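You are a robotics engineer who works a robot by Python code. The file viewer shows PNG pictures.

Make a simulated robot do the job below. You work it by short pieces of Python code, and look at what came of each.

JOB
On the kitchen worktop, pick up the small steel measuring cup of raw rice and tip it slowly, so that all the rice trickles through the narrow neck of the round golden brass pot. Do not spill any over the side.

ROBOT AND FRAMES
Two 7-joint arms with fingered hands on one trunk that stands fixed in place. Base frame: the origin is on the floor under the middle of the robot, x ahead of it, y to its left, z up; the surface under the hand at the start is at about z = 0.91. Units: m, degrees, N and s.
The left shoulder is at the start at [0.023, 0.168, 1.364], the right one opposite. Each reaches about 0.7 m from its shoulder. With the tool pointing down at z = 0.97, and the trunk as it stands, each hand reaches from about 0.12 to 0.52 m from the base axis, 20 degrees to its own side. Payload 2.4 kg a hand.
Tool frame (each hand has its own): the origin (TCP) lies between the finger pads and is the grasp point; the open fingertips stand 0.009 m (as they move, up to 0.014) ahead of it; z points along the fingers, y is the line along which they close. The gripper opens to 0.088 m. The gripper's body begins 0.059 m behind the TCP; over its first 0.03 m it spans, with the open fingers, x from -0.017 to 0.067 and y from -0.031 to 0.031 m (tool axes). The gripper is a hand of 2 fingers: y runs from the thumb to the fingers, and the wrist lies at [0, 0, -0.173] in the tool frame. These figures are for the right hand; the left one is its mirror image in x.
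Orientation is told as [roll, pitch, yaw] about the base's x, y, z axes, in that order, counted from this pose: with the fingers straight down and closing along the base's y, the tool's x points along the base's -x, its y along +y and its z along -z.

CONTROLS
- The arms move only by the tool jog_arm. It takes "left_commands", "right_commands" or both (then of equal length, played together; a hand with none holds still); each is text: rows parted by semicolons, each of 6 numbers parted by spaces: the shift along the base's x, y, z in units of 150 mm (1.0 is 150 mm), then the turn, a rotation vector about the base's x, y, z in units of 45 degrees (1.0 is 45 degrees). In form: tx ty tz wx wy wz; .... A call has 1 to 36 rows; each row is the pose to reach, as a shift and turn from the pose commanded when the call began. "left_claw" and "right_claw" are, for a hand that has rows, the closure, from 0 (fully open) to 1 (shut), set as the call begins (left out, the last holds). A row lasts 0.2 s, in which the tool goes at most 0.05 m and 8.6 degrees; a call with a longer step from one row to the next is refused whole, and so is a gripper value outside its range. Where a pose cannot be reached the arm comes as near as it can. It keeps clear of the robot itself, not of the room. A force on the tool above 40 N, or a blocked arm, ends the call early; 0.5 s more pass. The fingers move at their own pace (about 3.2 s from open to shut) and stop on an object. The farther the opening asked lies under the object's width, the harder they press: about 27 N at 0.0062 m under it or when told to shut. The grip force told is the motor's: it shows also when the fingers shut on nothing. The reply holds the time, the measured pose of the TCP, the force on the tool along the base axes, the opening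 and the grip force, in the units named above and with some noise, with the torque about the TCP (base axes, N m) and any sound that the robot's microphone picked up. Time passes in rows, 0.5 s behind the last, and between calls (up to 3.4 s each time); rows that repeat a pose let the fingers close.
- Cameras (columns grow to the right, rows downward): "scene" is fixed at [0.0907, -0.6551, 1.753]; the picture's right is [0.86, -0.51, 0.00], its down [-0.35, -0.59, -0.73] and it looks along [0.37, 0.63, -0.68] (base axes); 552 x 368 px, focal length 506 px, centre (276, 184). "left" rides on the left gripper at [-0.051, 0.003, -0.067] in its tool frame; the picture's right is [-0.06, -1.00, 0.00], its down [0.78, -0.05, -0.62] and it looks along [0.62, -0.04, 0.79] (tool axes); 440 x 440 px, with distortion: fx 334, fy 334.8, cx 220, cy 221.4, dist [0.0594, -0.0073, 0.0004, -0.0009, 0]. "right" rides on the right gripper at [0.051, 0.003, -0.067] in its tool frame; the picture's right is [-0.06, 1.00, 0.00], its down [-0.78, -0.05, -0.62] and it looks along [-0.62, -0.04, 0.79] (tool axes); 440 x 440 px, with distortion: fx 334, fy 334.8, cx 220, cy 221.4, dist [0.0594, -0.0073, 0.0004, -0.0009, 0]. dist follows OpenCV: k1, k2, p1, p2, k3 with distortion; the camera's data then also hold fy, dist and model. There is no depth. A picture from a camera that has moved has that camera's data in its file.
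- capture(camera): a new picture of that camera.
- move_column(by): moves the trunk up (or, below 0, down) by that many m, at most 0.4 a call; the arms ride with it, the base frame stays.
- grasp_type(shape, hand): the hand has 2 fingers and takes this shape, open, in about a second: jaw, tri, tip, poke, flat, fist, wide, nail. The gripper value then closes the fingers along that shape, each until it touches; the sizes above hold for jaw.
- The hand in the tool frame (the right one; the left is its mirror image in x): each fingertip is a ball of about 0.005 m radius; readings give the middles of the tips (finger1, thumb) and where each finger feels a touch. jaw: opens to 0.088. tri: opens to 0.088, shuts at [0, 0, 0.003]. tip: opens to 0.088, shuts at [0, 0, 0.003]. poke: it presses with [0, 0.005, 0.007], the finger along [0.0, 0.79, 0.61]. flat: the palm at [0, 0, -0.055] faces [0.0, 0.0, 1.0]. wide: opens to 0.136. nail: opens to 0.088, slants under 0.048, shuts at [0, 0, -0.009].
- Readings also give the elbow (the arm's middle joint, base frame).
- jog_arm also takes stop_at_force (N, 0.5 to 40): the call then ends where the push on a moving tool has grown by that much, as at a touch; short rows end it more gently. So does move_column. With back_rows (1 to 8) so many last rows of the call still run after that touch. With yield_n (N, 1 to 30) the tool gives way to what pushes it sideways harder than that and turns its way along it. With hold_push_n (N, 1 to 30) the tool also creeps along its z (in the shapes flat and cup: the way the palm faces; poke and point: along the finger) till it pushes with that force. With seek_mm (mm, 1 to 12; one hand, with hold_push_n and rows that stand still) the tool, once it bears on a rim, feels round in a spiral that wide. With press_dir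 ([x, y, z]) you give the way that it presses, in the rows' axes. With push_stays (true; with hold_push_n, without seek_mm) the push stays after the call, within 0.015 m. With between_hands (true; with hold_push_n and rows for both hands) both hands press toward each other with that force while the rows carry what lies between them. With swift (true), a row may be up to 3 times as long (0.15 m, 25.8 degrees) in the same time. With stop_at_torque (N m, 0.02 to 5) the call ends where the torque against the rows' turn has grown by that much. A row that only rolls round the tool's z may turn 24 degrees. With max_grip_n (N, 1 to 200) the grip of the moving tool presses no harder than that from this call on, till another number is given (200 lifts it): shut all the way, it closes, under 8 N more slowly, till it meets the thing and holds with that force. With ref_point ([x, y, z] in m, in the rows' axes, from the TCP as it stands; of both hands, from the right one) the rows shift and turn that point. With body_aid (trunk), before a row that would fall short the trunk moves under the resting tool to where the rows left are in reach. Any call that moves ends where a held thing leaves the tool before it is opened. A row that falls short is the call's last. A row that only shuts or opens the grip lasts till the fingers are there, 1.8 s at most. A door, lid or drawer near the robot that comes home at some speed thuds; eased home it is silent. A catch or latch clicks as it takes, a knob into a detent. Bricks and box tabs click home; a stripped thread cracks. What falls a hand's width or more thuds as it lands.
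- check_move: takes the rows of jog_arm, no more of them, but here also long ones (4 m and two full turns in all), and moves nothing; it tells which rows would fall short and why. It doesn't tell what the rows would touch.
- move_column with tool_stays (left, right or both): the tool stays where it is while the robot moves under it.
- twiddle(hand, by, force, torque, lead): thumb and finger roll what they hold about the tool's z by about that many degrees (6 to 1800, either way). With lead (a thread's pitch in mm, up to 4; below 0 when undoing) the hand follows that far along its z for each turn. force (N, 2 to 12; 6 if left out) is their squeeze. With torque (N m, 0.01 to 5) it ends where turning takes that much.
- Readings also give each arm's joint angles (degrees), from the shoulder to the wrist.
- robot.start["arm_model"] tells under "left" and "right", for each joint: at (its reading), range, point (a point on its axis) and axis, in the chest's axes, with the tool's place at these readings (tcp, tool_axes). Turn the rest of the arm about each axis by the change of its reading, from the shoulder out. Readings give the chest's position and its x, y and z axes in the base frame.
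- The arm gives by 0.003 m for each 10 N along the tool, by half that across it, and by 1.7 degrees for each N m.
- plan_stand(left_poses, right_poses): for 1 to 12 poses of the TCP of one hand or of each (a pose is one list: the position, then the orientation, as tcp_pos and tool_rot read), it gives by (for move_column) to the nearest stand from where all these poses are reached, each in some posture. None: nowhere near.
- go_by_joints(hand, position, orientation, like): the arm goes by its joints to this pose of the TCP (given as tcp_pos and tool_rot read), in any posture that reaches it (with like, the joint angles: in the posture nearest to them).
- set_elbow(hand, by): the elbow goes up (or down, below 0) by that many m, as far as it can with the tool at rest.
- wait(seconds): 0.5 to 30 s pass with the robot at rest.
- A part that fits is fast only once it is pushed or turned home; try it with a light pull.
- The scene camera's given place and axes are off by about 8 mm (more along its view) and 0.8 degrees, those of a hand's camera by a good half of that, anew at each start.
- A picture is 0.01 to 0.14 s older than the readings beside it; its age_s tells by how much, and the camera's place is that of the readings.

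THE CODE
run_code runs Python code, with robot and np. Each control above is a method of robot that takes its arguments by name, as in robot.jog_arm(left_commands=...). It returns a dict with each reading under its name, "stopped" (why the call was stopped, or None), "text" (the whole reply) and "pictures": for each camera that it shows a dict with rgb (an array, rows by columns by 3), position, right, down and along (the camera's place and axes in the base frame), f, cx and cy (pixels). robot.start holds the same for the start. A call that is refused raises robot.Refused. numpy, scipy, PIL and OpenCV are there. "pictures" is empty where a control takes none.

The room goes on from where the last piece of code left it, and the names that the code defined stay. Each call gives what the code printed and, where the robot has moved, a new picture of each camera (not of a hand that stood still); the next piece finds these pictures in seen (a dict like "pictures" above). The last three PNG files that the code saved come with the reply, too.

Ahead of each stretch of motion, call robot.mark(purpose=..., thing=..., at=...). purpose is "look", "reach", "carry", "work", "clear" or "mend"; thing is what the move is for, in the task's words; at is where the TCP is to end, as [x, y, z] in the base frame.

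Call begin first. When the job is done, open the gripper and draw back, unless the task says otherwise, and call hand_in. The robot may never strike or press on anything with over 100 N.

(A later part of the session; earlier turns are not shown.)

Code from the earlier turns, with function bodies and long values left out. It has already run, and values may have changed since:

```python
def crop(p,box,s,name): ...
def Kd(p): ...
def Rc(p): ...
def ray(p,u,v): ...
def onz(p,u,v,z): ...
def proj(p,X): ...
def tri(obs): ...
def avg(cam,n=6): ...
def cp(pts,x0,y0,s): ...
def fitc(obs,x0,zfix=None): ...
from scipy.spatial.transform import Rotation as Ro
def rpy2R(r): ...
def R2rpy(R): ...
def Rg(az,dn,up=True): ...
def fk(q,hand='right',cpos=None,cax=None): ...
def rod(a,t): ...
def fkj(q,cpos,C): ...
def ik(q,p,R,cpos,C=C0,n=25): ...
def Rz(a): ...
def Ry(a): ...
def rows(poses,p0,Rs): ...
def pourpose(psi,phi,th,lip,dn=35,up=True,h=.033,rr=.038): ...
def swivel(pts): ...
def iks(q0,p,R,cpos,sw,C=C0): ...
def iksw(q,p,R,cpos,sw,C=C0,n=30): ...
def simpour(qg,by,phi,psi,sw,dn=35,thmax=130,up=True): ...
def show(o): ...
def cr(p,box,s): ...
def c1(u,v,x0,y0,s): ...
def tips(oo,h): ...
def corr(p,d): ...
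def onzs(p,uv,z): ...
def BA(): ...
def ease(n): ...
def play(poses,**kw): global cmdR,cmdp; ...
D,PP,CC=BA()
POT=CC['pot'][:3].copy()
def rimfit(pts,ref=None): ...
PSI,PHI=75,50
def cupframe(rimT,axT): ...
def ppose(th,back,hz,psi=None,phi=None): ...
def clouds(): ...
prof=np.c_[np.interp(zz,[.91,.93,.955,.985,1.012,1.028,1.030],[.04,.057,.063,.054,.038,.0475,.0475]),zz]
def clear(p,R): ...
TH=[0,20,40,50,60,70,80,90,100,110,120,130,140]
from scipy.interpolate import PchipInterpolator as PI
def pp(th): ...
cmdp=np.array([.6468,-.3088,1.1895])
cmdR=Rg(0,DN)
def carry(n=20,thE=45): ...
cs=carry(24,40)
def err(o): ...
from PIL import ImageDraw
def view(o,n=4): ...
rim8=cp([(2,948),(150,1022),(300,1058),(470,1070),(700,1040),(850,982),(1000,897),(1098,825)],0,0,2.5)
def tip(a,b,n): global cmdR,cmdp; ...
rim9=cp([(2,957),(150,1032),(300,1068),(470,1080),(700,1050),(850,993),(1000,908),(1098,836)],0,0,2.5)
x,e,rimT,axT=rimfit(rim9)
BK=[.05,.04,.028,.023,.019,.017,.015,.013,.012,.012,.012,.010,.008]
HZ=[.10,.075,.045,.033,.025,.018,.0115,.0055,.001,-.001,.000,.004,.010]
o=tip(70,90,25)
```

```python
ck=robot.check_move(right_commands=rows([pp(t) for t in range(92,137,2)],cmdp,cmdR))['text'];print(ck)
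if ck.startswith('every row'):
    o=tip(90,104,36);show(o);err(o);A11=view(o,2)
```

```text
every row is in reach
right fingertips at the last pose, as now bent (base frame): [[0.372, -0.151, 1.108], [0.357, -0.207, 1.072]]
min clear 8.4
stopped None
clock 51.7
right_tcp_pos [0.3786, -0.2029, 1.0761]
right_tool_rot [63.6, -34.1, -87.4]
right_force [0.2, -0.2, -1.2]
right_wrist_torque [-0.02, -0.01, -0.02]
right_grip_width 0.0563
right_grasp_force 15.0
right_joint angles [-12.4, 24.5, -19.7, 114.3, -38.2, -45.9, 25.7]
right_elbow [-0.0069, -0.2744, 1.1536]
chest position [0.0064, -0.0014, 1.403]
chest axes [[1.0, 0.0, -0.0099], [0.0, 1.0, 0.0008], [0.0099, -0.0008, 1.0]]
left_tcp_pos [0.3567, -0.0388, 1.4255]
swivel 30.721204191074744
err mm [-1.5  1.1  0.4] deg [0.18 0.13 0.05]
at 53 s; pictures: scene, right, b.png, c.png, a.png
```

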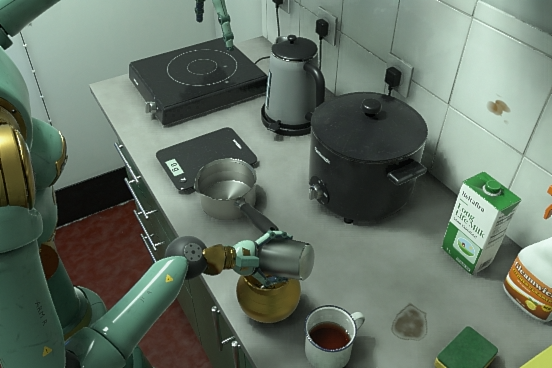

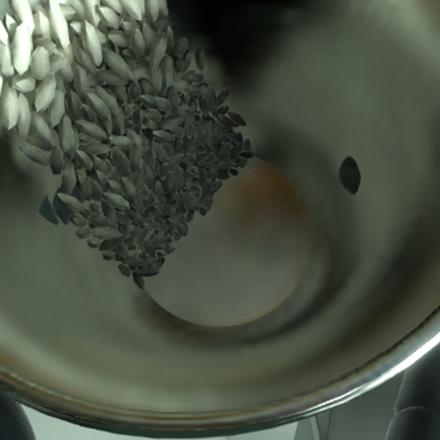

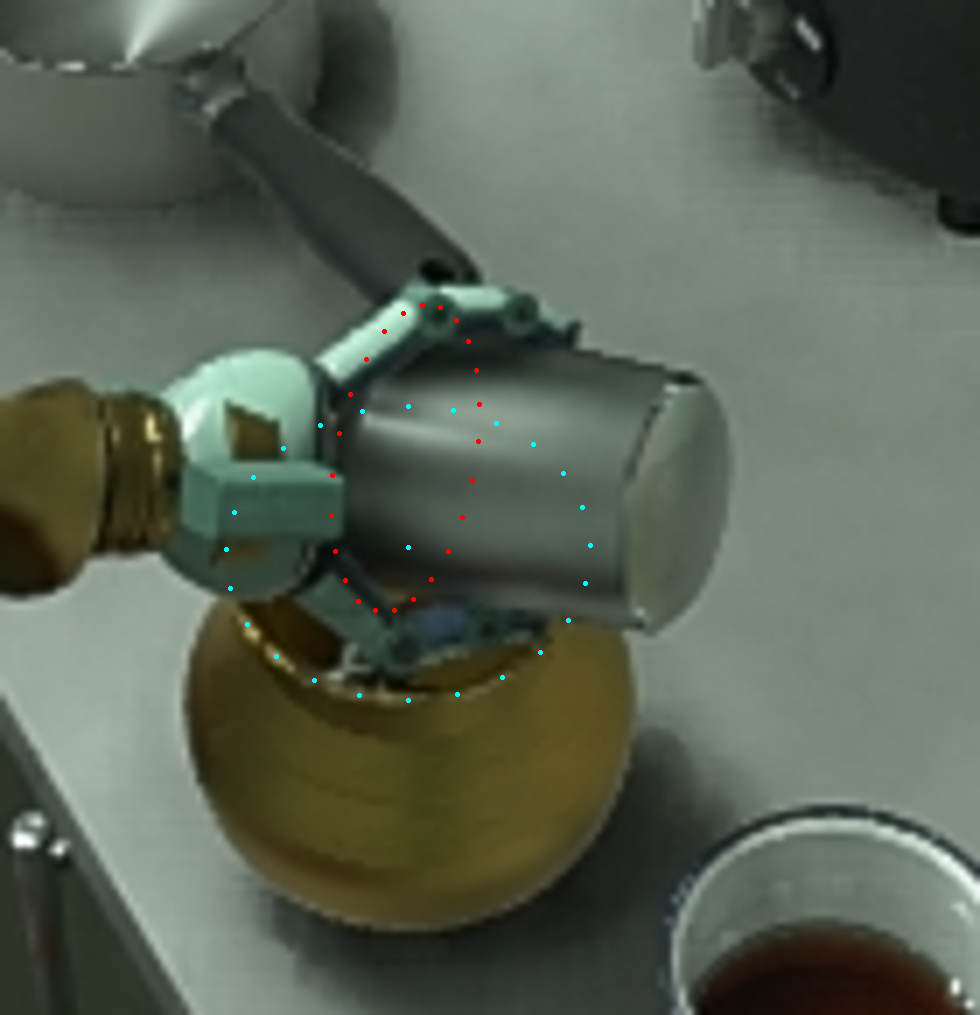

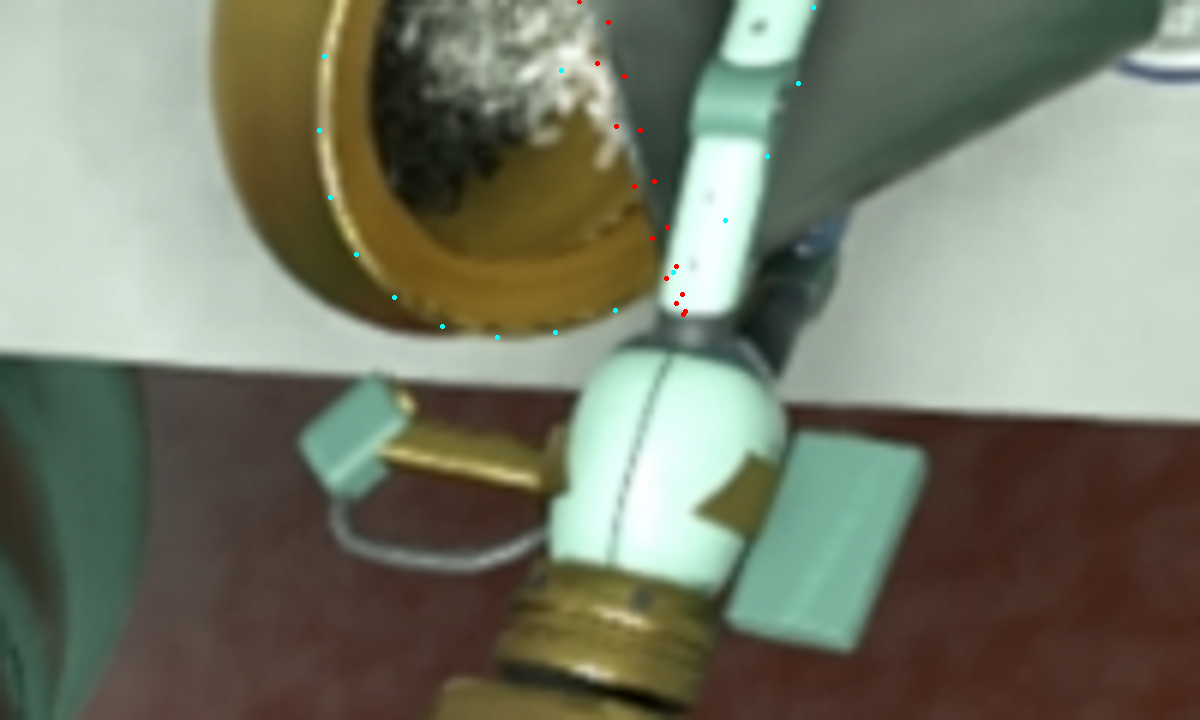

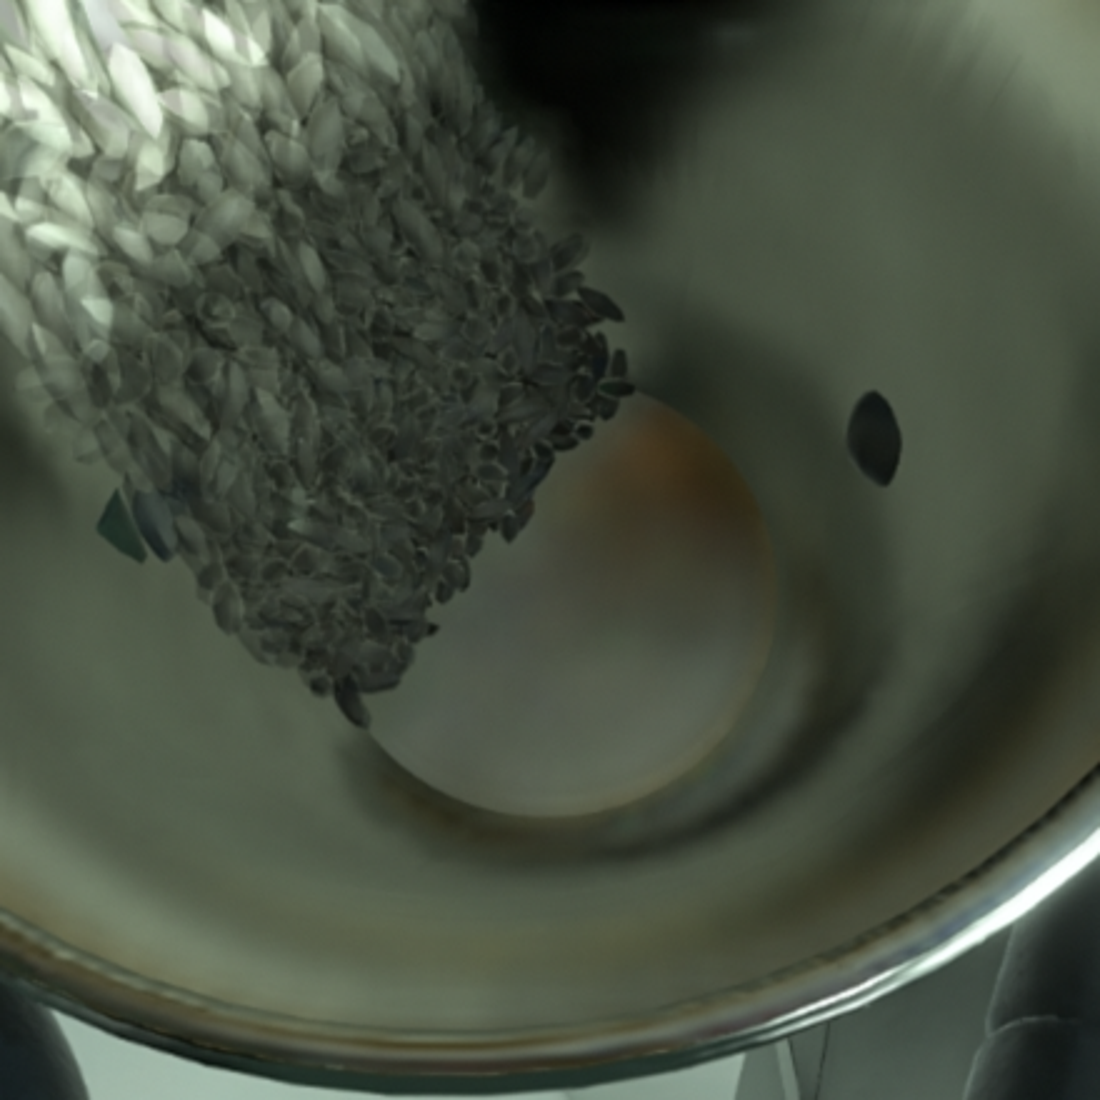

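```python
o=tip(104,119,36);show(o);err(o);A12=view(o,1)
```

```text
min clear 11.6
stopped None
clock 64.0
right_tcp_pos [0.3719, -0.1919, 1.0818]
right_tool_rot [75.4, -46.2, -95.0]
right_force [1.0, 0.3, -0.8]
right_wrist_torque [0.0, 0.01, -0.03]
right_grip_width 0.0563
right_grasp_force 15.5
right_joint angles [-15.3, 18.3, -20.3, 109.7, -65.9, -40.9, 33.9]
right_elbow [-0.0232, -0.2444, 1.1467]
chest position [0.0062, -0.0012, 1.403]
chest axes [[1.0, 0.0, -0.0097], [0.0, 1.0, 0.0006], [0.0097, -0.0006, 1.0]]
left_tcp_pos [0.3554, -0.0398, 1.426]
swivel 20.886599079315626
err mm [-0.8  1.5  1.3] deg [ 0.22 -0.02  0.13]
at 64 s; pictures: scene, right, b.png, c.png, a.png
```

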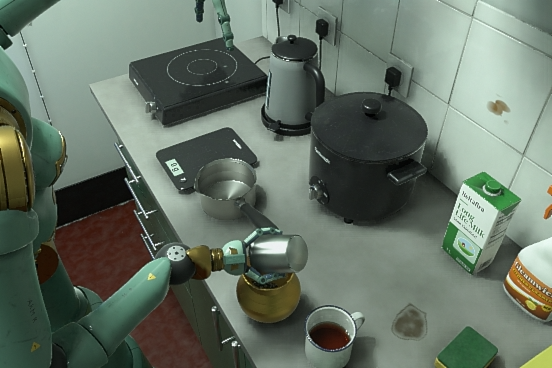

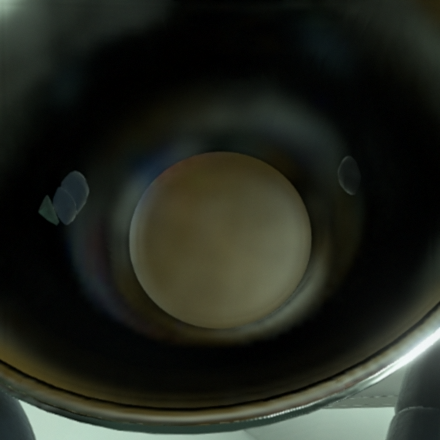

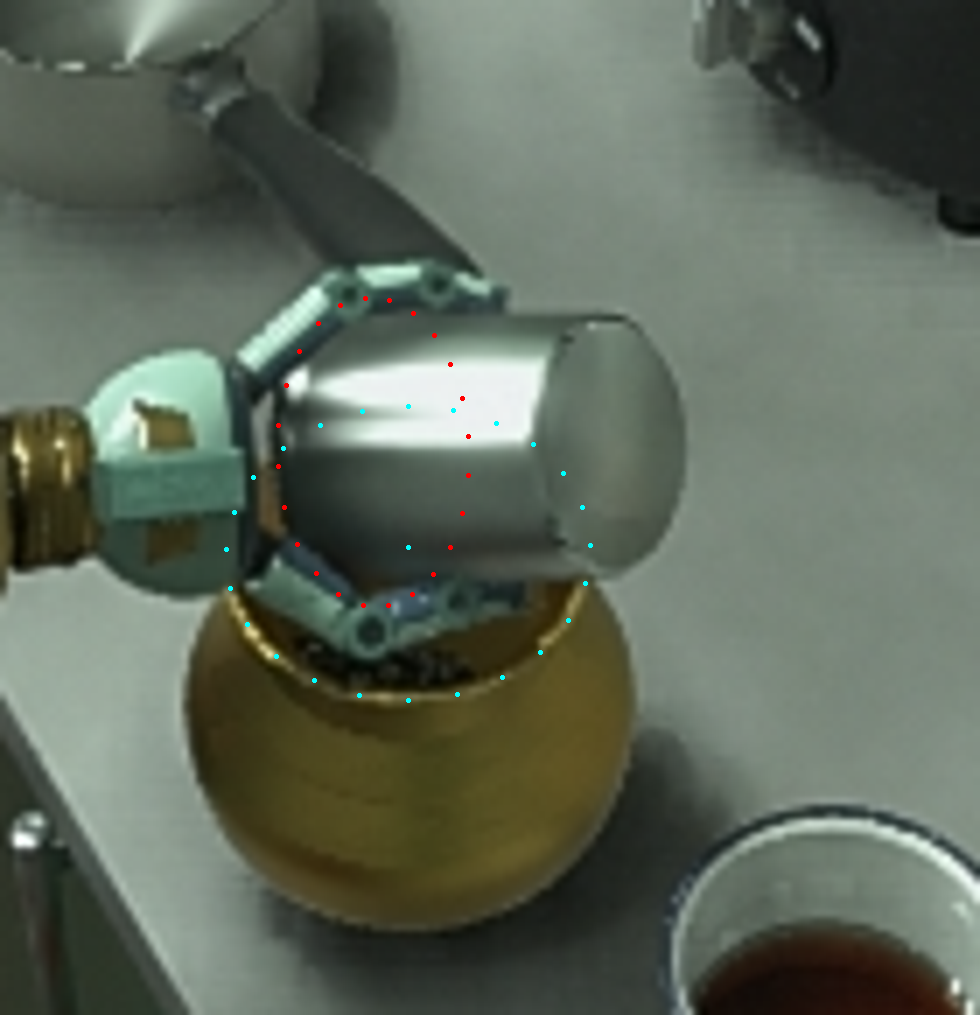

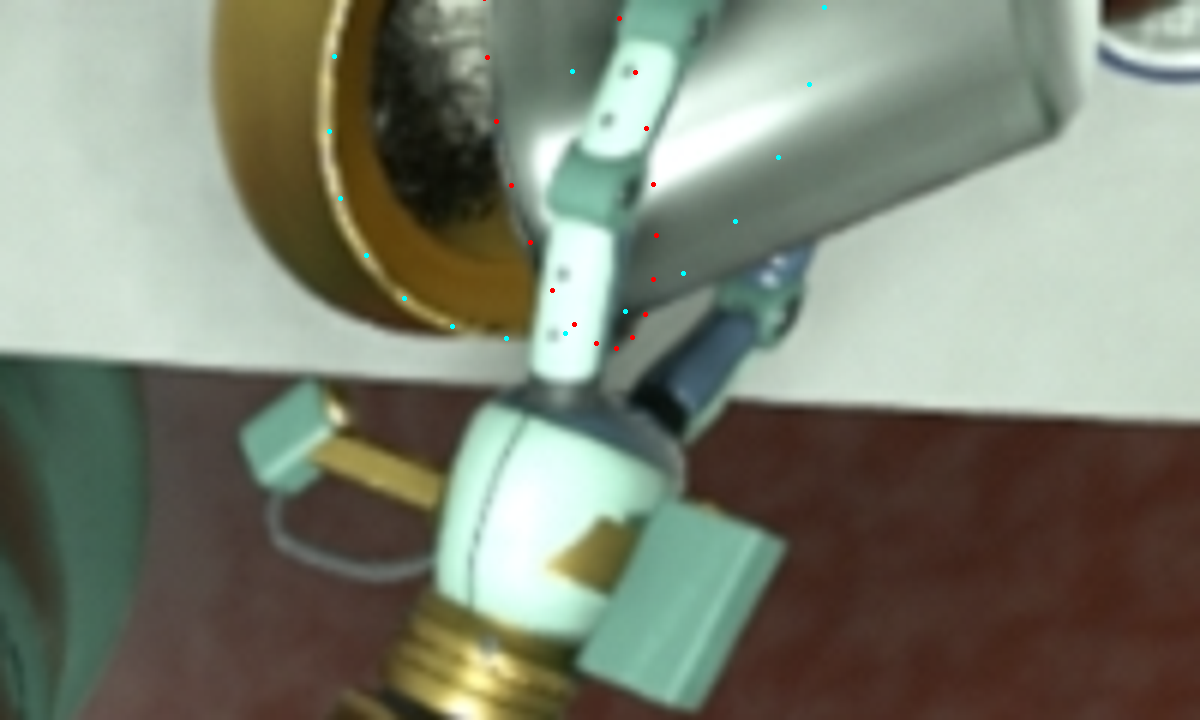

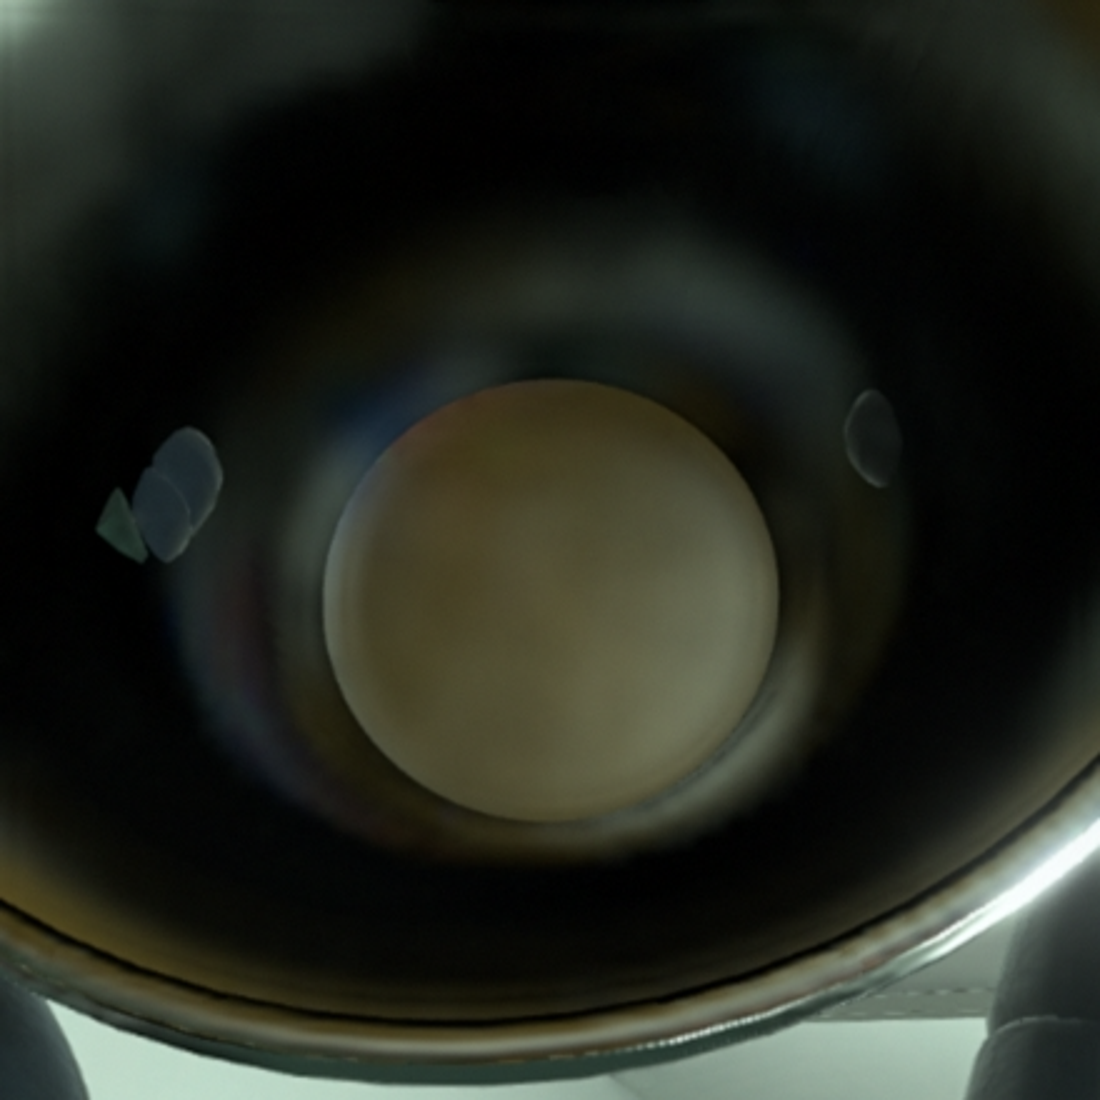

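```python
ps=[]
for s in ease(15):
    th=119+(40-119)*s;p,R=pp(th);ps.append((p+[0,0,.018*min(1,s*3)+.005*s],R))
print(min(min(clear(*x).values()) for x in ps))
robot.mark(purpose='carry',thing='small steel measuring cup',at=[.642,-.308,.95])
o=play(ps);show(o);err(o);A13=view(o,2)
```

```text
17.4
stopped None
clock 67.4
right_tcp_pos [0.404, -0.2406, 1.0955]
right_tool_rot [32.4, 22.6, -83.7]
right_force [-0.5, -0.9, -0.4]
right_wrist_torque [0.02, 0.03, 0.02]
right_grip_width 0.0563
right_grasp_force 14.6
right_joint angles [6.1, 42.4, -7.1, 103.4, 59.1, -64.9, 12.8]
right_elbow [0.0704, -0.3451, 1.2086]
chest position [0.0046, -0.0023, 1.4044]
chest axes [[0.9999, 0.0, -0.0103], [0.0, 1.0, 0.0013], [0.0103, -0.0013, 0.9999]]
left_tcp_pos [0.3555, -0.0403, 1.4261]
swivel 50.17983127792822
err mm [-1.3 -0.6  0.7] deg [ 0.33 -0.09 -0.06]
at 67 s; pictures: scene, right, b.png, c.png, a.png
```

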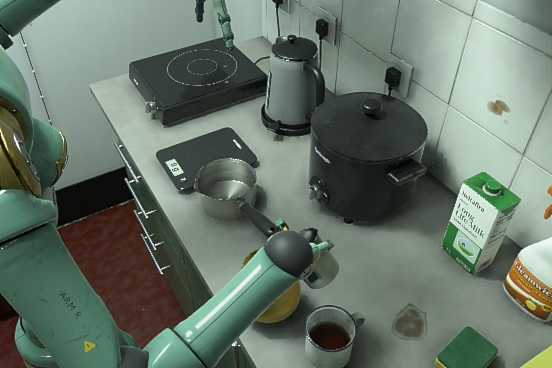

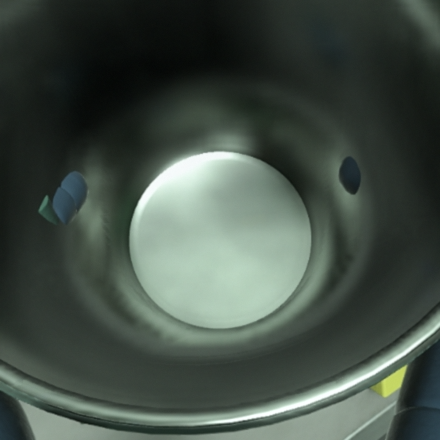

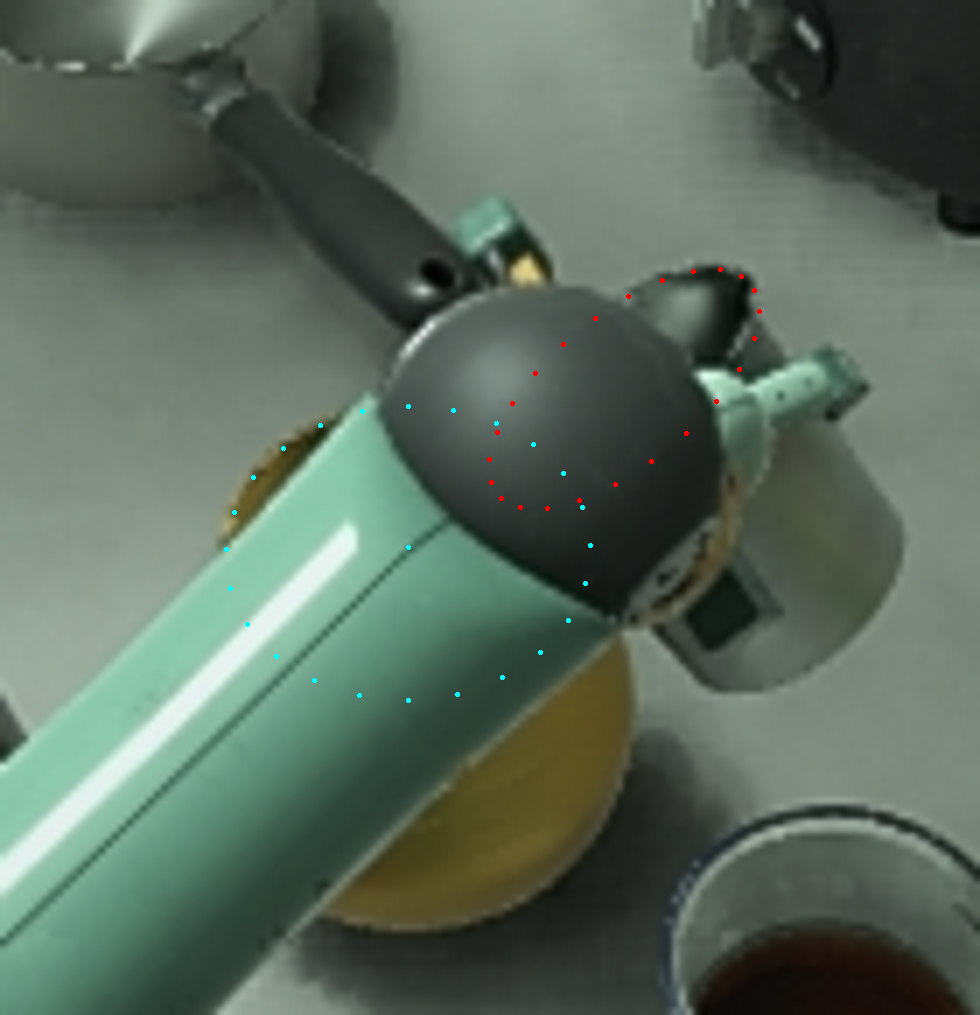

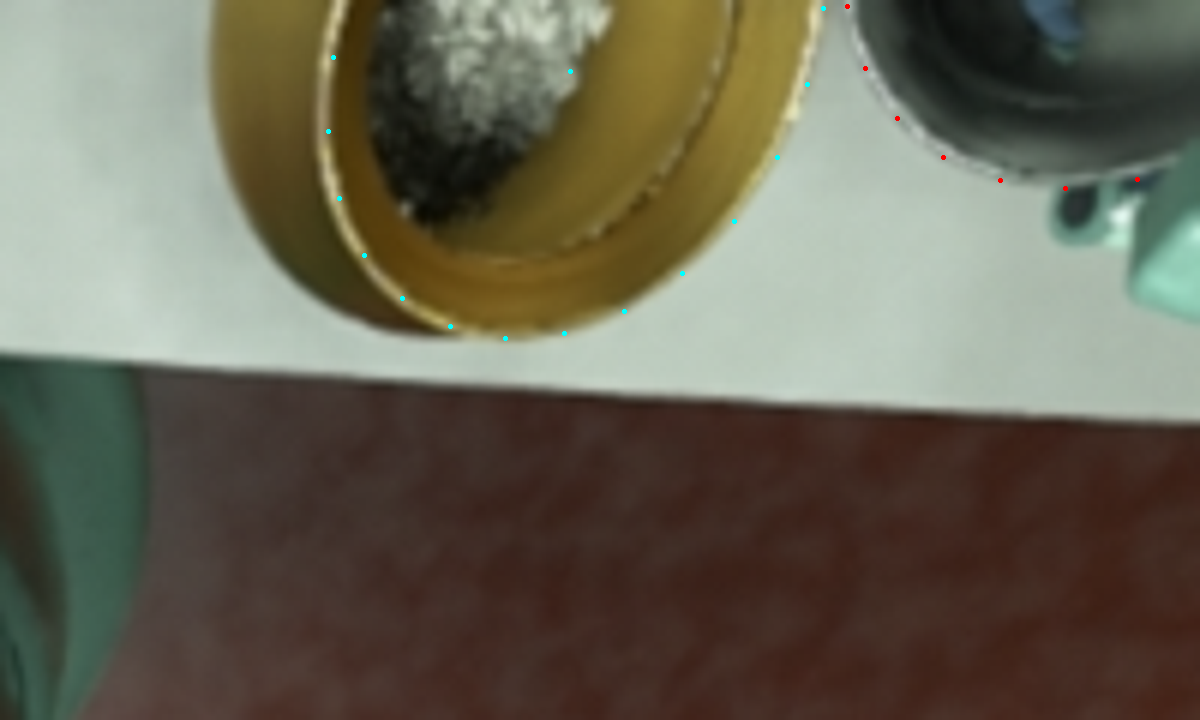

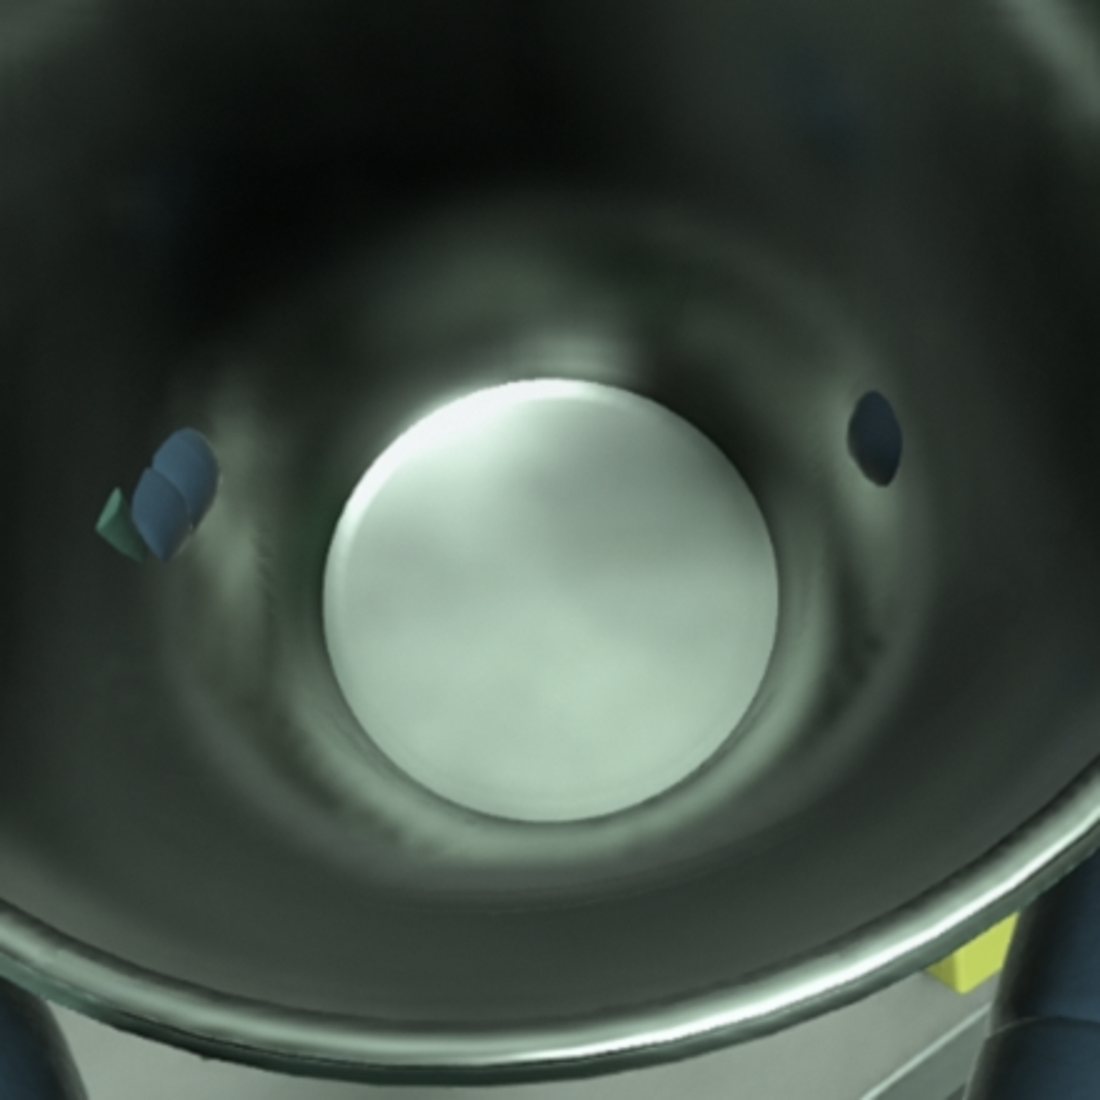

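```python
rim13=[(u,v-7/2.5) for u,v in rim8]
x,e,rimT,axT=rimfit(rim13);print(x,e);CL=clouds()
Rup=ppose(0,0,0,psi=0)[1];print(R2rpy(Rup))
G2=np.array([.641,-.309,.950])
def armclear(pts):
    X=np.linspace(pts[3],pts[5],30);rad=np.linspace(.042,.033,30)
    q=np.c_[np.linalg.norm(X[:,:2]-POT[:2],axis=1),X[:,2]];a=(np.linalg.norm(q[:,None]-prof[None],axis=2).min(1)-rad).min()
    b=(np.hypot(np.maximum(0,np.linalg.norm(X[:,:2]-CC['mug'][:2],axis=1)-.045),X[:,2]-.992)-rad).min();return round(a,3),round(b,3)
worst=1
for sw in [0,15,30,50]:
    q,e,pts=iks([57,22,-14,40,35,-38,77],G2,Rup,[.018,-.0015,1.203],sw,Ry(3.4));print(sw,q.round(),round(e,4),pts[3].round(3),armclear(pts));worst=min(worst,*armclear(pts))
T2=np.array([.636,-.309,1.178])
ps=[]
for s in ease(20):
    th=40*np.clip(1-s/.6,0,1)**1.5
    ps.append((cmdp+(T2-cmdp)*np.array([s,s,1-(1-s)**2]),ppose(th,0,0,psi=PSI*(1-s))[1]))
print(min(min(clear(*x).values()) for x in ps),max(np.degrees(Ro.from_matrix(a[1]@b[1].T).magnitude()) for a,b in zip(ps[1:],ps)))
ck=robot.check_move(right_commands=rows(ps,cmdp,cmdR))['text'];print(ck)
if ck.startswith('every row') and worst>.008:
    robot.mark(purpose='carry',thing='small steel measuring cup',at=G2.tolist())
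    o=play(ps);show(o);err(o)
    if o['stopped'] is None:
        o=robot.move_column(by=-0.2);show(o);cmdp=cmdp+[0,0,-.2];err(o)
```

```text
[ 2.38305598e+00 -6.07547184e-04] 0.0001209154485282346
[   0.32854872   55.46698574 -179.60118094]
0 [ 56.  14.  10.  38.  22. -40.  63.] 0.0 [ 0.259 -0.236  1.066] (np.float64(0.013), np.float64(0.025))
15 [ 56.  18.  -4.  38.  30. -38.  70.] 0.0 [ 0.255 -0.251  1.068] (np.float64(0.022), np.float64(0.025))
30 [ 57.  23. -18.  38.  39. -35.  77.] 0.0 [ 0.253 -0.265  1.073] (np.float64(0.032), np.float64(0.026))
50 [ 60.  28. -39.  38.  50. -30.  86.] 0.0 [ 0.252 -0.281  1.086] (np.float64(0.045), np.float64(0.029))
35.7 7.141478415194396
every row is in reach
right fingertips at the last pose, as now bent (base frame): [[0.639, -0.342, 1.177], [0.638, -0.273, 1.177]]
stopped None
clock 72.5
right_tcp_pos [0.6354, -0.3077, 1.1787]
right_tool_rot [0.5, 55.3, -179.1]
right_force [-0.6, 0.5, 0.0]
right_wrist_torque [0.01, 0.01, 0.0]
right_grip_width 0.0563
right_grasp_force 14.6
right_joint angles [53.3, 19.6, -5.7, 44.5, 28.6, -43.5, 74.8]
right_elbow [0.2406, -0.2544, 1.2718]
chest position [0.0085, -0.0019, 1.4023]
chest axes [[0.9999, 0.0, -0.0113], [0.0, 1.0, 0.001], [0.0113, -0.001, 0.9999]]
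left_tcp_pos [0.3568, -0.0401, 1.426]
swivel 16.908083762388454
err mm [-0.6  1.3  0.7] deg [-0.1   0.17  0.36]
stopped None
clock 75.5
right_tcp_pos [0.634, -0.3084, 0.9793]
right_tool_rot [0.6, 55.3, -179.2]
right_force [-0.9, 0.2, -1.0]
right_wrist_torque [0.01, 0.01, 0.02]
right_grip_width 0.0563
right_grasp_force 14.7
right_joint angles [52.1, 13.8, 9.4, 52.1, 19.5, -49.6, 68.5]
right_elbow [0.2461, -0.2359, 1.0515]
chest position [0.018, -0.0008, 1.2033]
chest axes [[0.9985, 0.0, -0.0549], [0.0, 1.0, 0.0009], [0.0549, -0.0009, 0.9985]]
left_tcp_pos [0.3555, -0.0392, 1.2267]
swivel 1.8572494731657023
err mm [-2.   0.6  1.3] deg [-0.16  0.17  0.18]
at 76 s; pictures: scene, right, left
```

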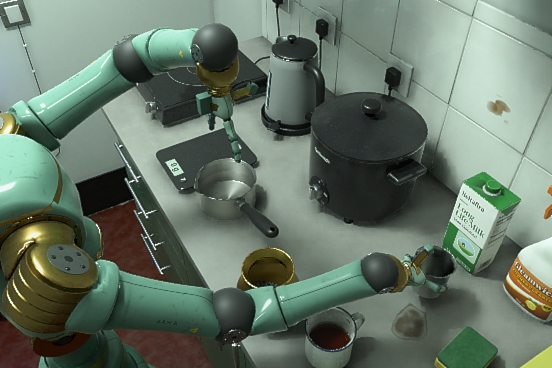

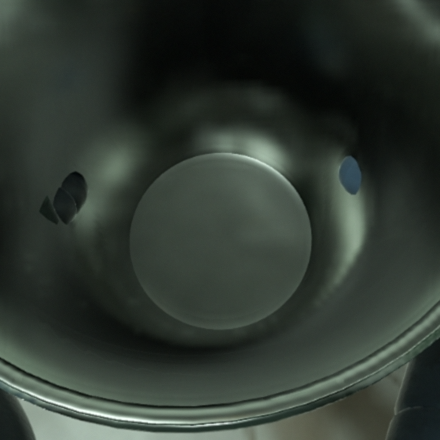

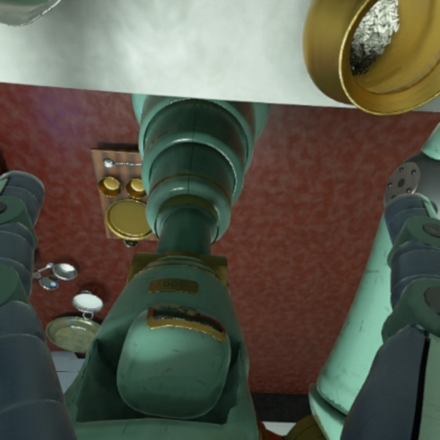

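```python
def ac(o): return armclear(fkj(o['right_joint angles'],o['chest position'],np.array(o['chest axes']).T)[2])
print(ac(o))
o=robot.set_elbow(hand='right',by=0.025);show(o);print(ac(o));err(o)
cmdp=np.array(o['right_tcp_pos'])
tg_=np.array([.642,-.3085,.9475])
ps=[(np.r_[(cmdp+(tg_-cmdp)*min(1,s*1.5))[:2],cmdp[2]+(tg_[2]-cmdp[2])*s],Rup) for s in [.15,.3,.45,.6,.72,.81,.87,.92,.96,1]]
o=play(ps,stop_at_force=3);show(o);print(ac(o));print(o['text'][:300])
```

```text
(np.float64(0.015), np.float64(0.037))
stopped None
clock 76.8
right_tcp_pos [0.634, -0.308, 0.9782]
right_tool_rot [0.5, 55.3, -179.2]
right_force [0.5, -0.3, -0.6]
right_wrist_torque [-0.04, 0.01, 0.02]
right_grip_width 0.0563
right_grasp_force 15.1
right_joint angles [54.5, 29.4, -26.0, 52.2, 38.5, -41.3, 89.5]
right_elbow [0.2354, -0.2876, 1.0689]
chest position [0.0181, -0.0011, 1.2031]
chest axes [[0.9985, 0.0001, -0.0551], [0.0, 1.0, 0.0011], [0.0551, -0.0011, 0.9985]]
left_tcp_pos [0.3554, -0.0406, 1.2244]
swivel 39.68830695079188
(np.float64(0.051), np.float64(0.046))
err mm [-2.   1.   0.2] deg [-0.1   0.17  0.26]
stopped stopped in row 10 (right hand): the force on the tool changed by as much as was asked; the commanded pose now lies on the row's line, as far along as the tool got
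clock 79.5
right_tcp_pos [0.644, -0.3085, 0.9501]
right_tool_rot [0.6, 55.3, -179.2]
right_force [1.2, -0.3, 0.6]
right_wrist_torque [0.01, -0.04, 0.05]
right_grip_width 0.0563
right_grasp_force 15.1
right_joint angles [57.3, 25.3, -26.0, 39.4, 42.3, -34.0, 81.3]
right_elbow [0.2513, -0.2739, 1.0786]
chest position [0.018, -0.0009, 1.2031]
chest axes [[0.9985, 0.0001, -0.055], [0.0, 1.0, 0.001], [0.055, -0.001, 0.9985]]
left_tcp_pos [0.3554, -0.0406, 1.2242]
swivel 37.47618804118565
(np.float64(0.037), np.float64(0.03))
clock: 79.5
left_tcp_pos: [0.3554, -0.0406, 1.2242]
left_tool_rot: [0.0, 0.1, 0.0]
left_force: [-0.4, -0.5, 0.2]
left_wrist_torque: [0.02, -0.02, -0.02]
left_grip_width: 0.0881
left_grasp_force: 0.0
left_shape: jaw
left_fingertips: [[0.0006, 0.0495, 0.0033], [0.0, -0.0506, 0.003]]
left_joint angles:
at 80 s; pictures: scene, right
```

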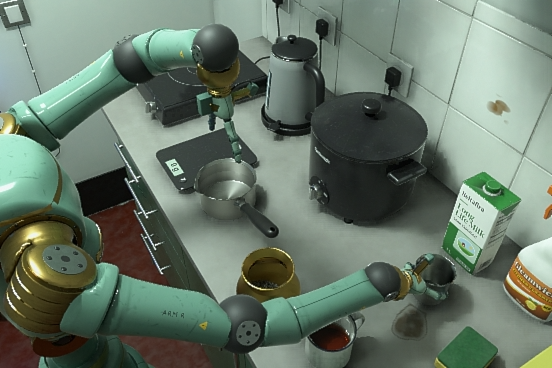

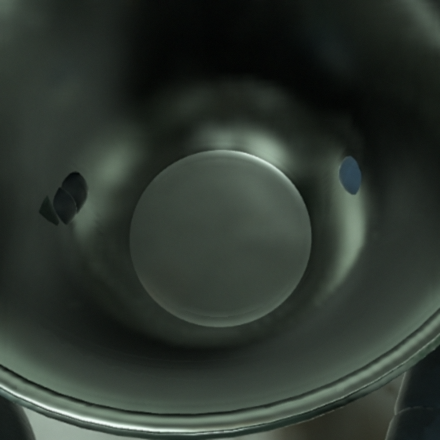

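```python
E=np.array([.53,-.315,1.16]);B1=cmdp+[-.095,0,.07]
ps=[((1-s)**2*cmdp+2*s*(1-s)*B1+s*s*E,cmdR) for s in ease(14)]
cpos=np.array(o['chest position']);Cx=Ro.from_matrix(np.array(o['chest axes']).T).as_matrix();w=1
for sw in [20,37]:
    q=np.array(o['right_joint angles']);L=[]
    for p,R in ps:
        q,e,pts=iksw(q,p,R,cpos,sw,Cx);L.append(min(armclear(pts)))
    print(sw,min(L));w=min(w,min(L))
robot.mark(purpose='clear',thing='small steel measuring cup',at=E.tolist())
o=play([(cmdp,cmdR)],right_claw=0);print(o['right_grip_width'],o.get('right_touch'),o['stopped'])
if o['right_grip_width']>.083 and w>.01:
    o=play(ps);show(o)
AF={c:avg(c) for c in ['scene','right','left']}
crop(AF['scene'],(180,150,552,368),3.6,'a.png');crop(AF['left'],(200,0,440,150),5,'b.png');crop(AF['right'],(0,0,440,440),2.2,'c.png')
```

```text
20 0.026
37 0.029
0.0874 None None
stopped None
clock 84.7
right_tcp_pos [0.5282, -0.3153, 1.1602]
right_tool_rot [0.6, 55.3, -179.1]
right_force [0.2, -0.1, 0.0]
right_wrist_torque [-0.01, -0.02, 0.01]
right_grip_width 0.0878
right_grasp_force 0.2
right_joint angles [53.2, 48.0, -15.3, 97.9, 44.7, -79.0, 105.9]
right_elbow [0.1941, -0.3637, 1.1033]
chest position [0.0176, -0.0013, 1.203]
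chest axes [[0.9985, 0.0001, -0.0547], [0.0, 1.0, 0.0013], [0.0547, -0.0013, 0.9985]]
left_tcp_pos [0.3554, -0.0406, 1.2243]
swivel 42.03232882944525
at 85 s; pictures: scene, right, a.png, b.png, c.png
```

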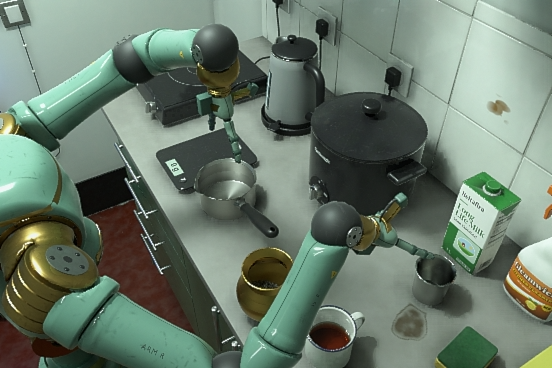

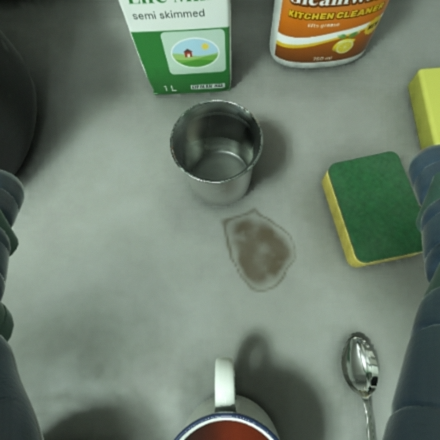

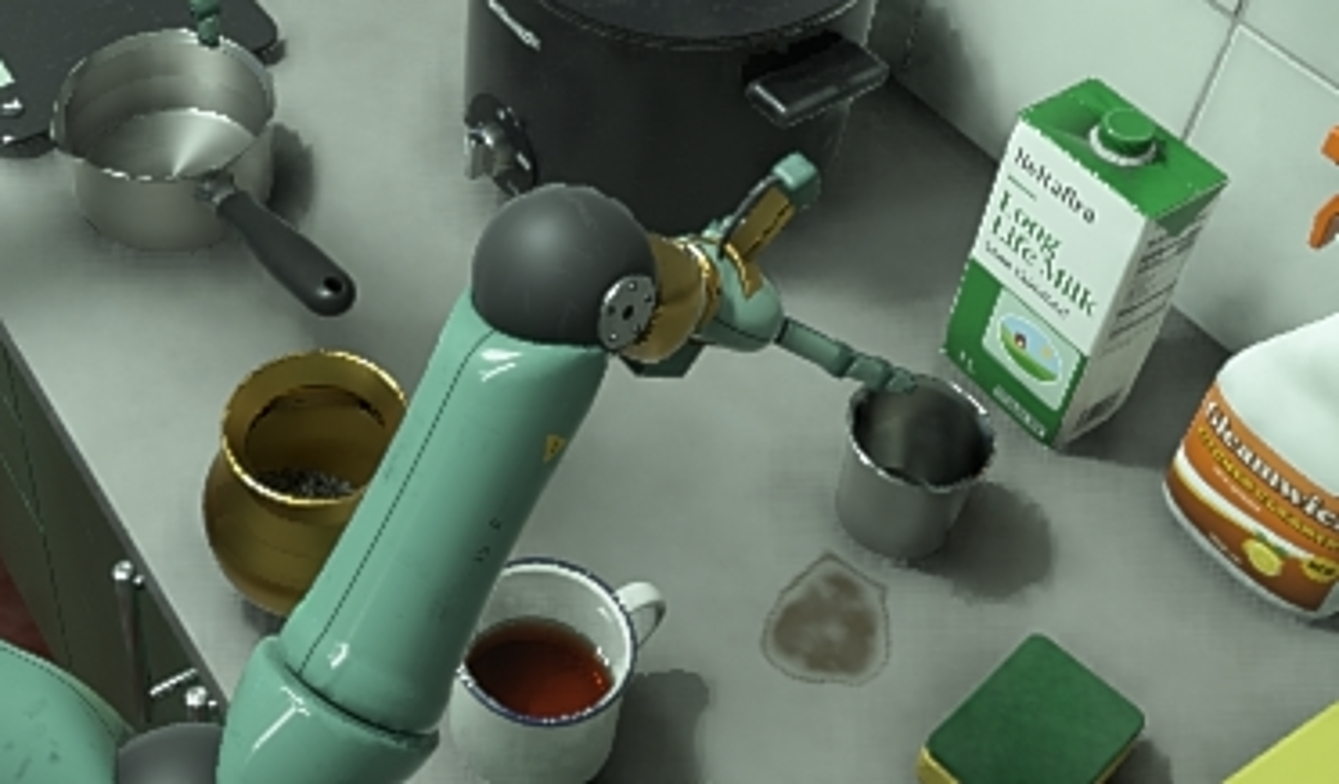

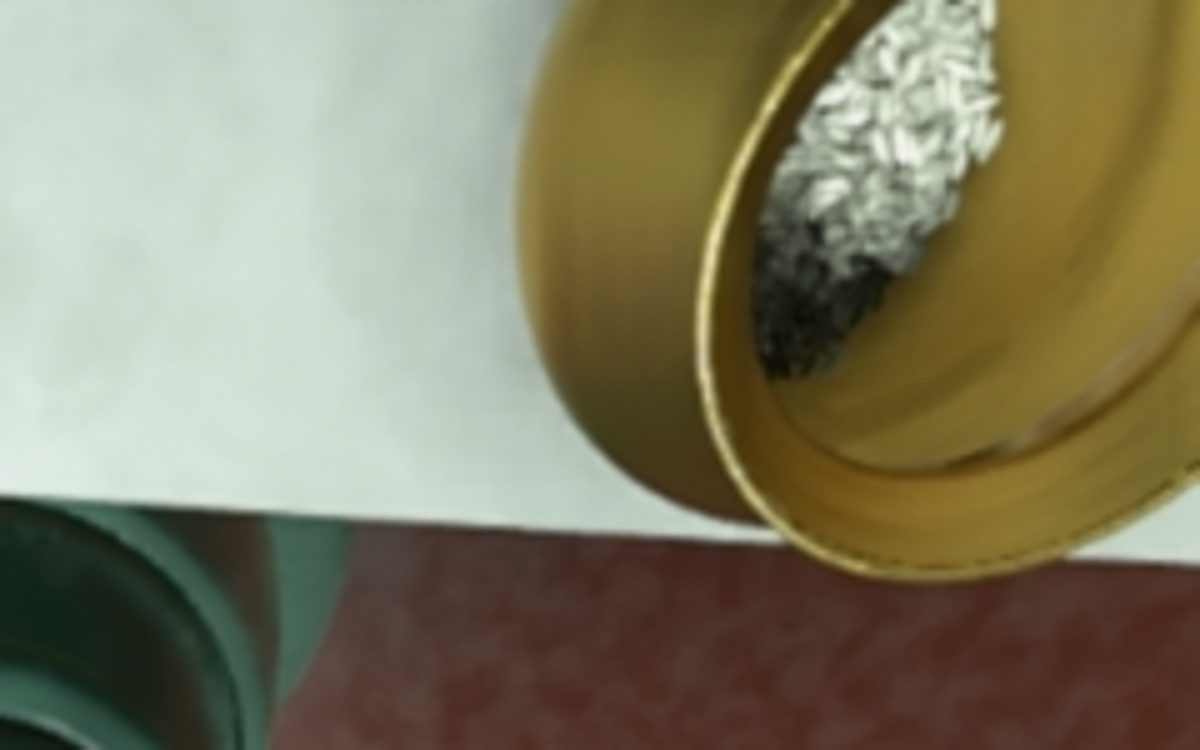

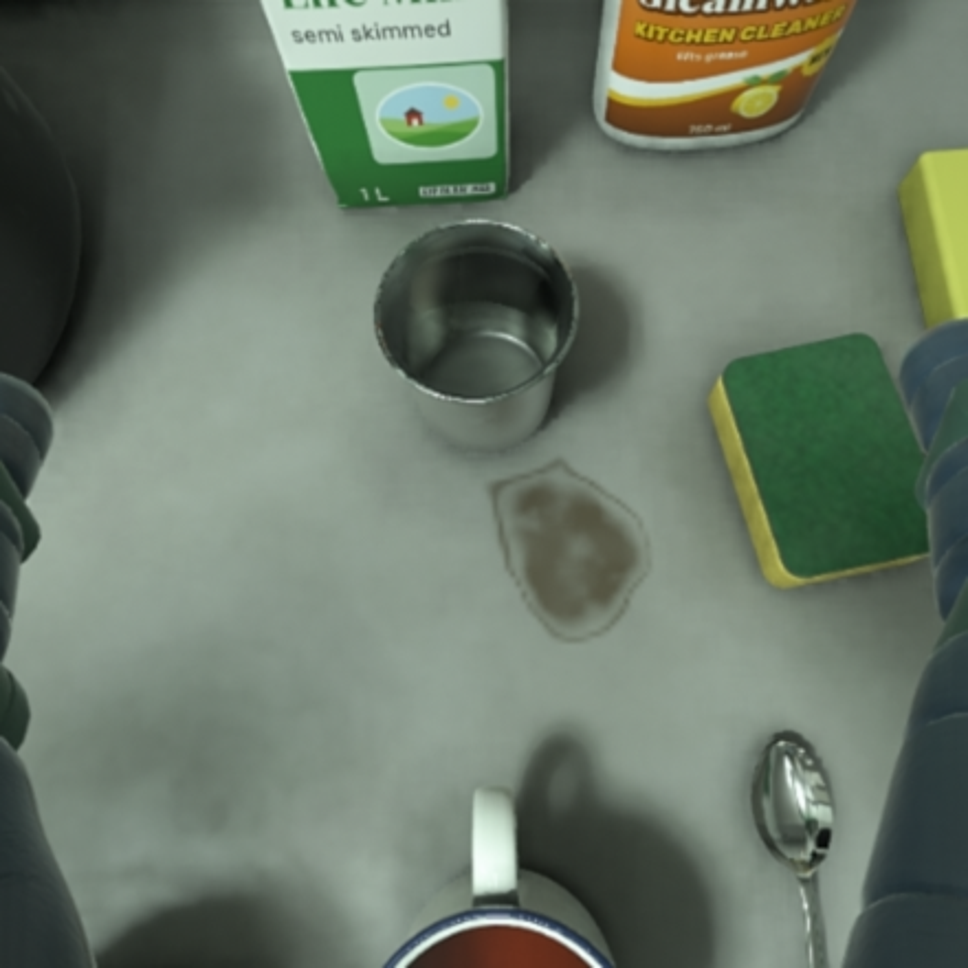

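Request:
hand_in()

```text
Handed in.
```

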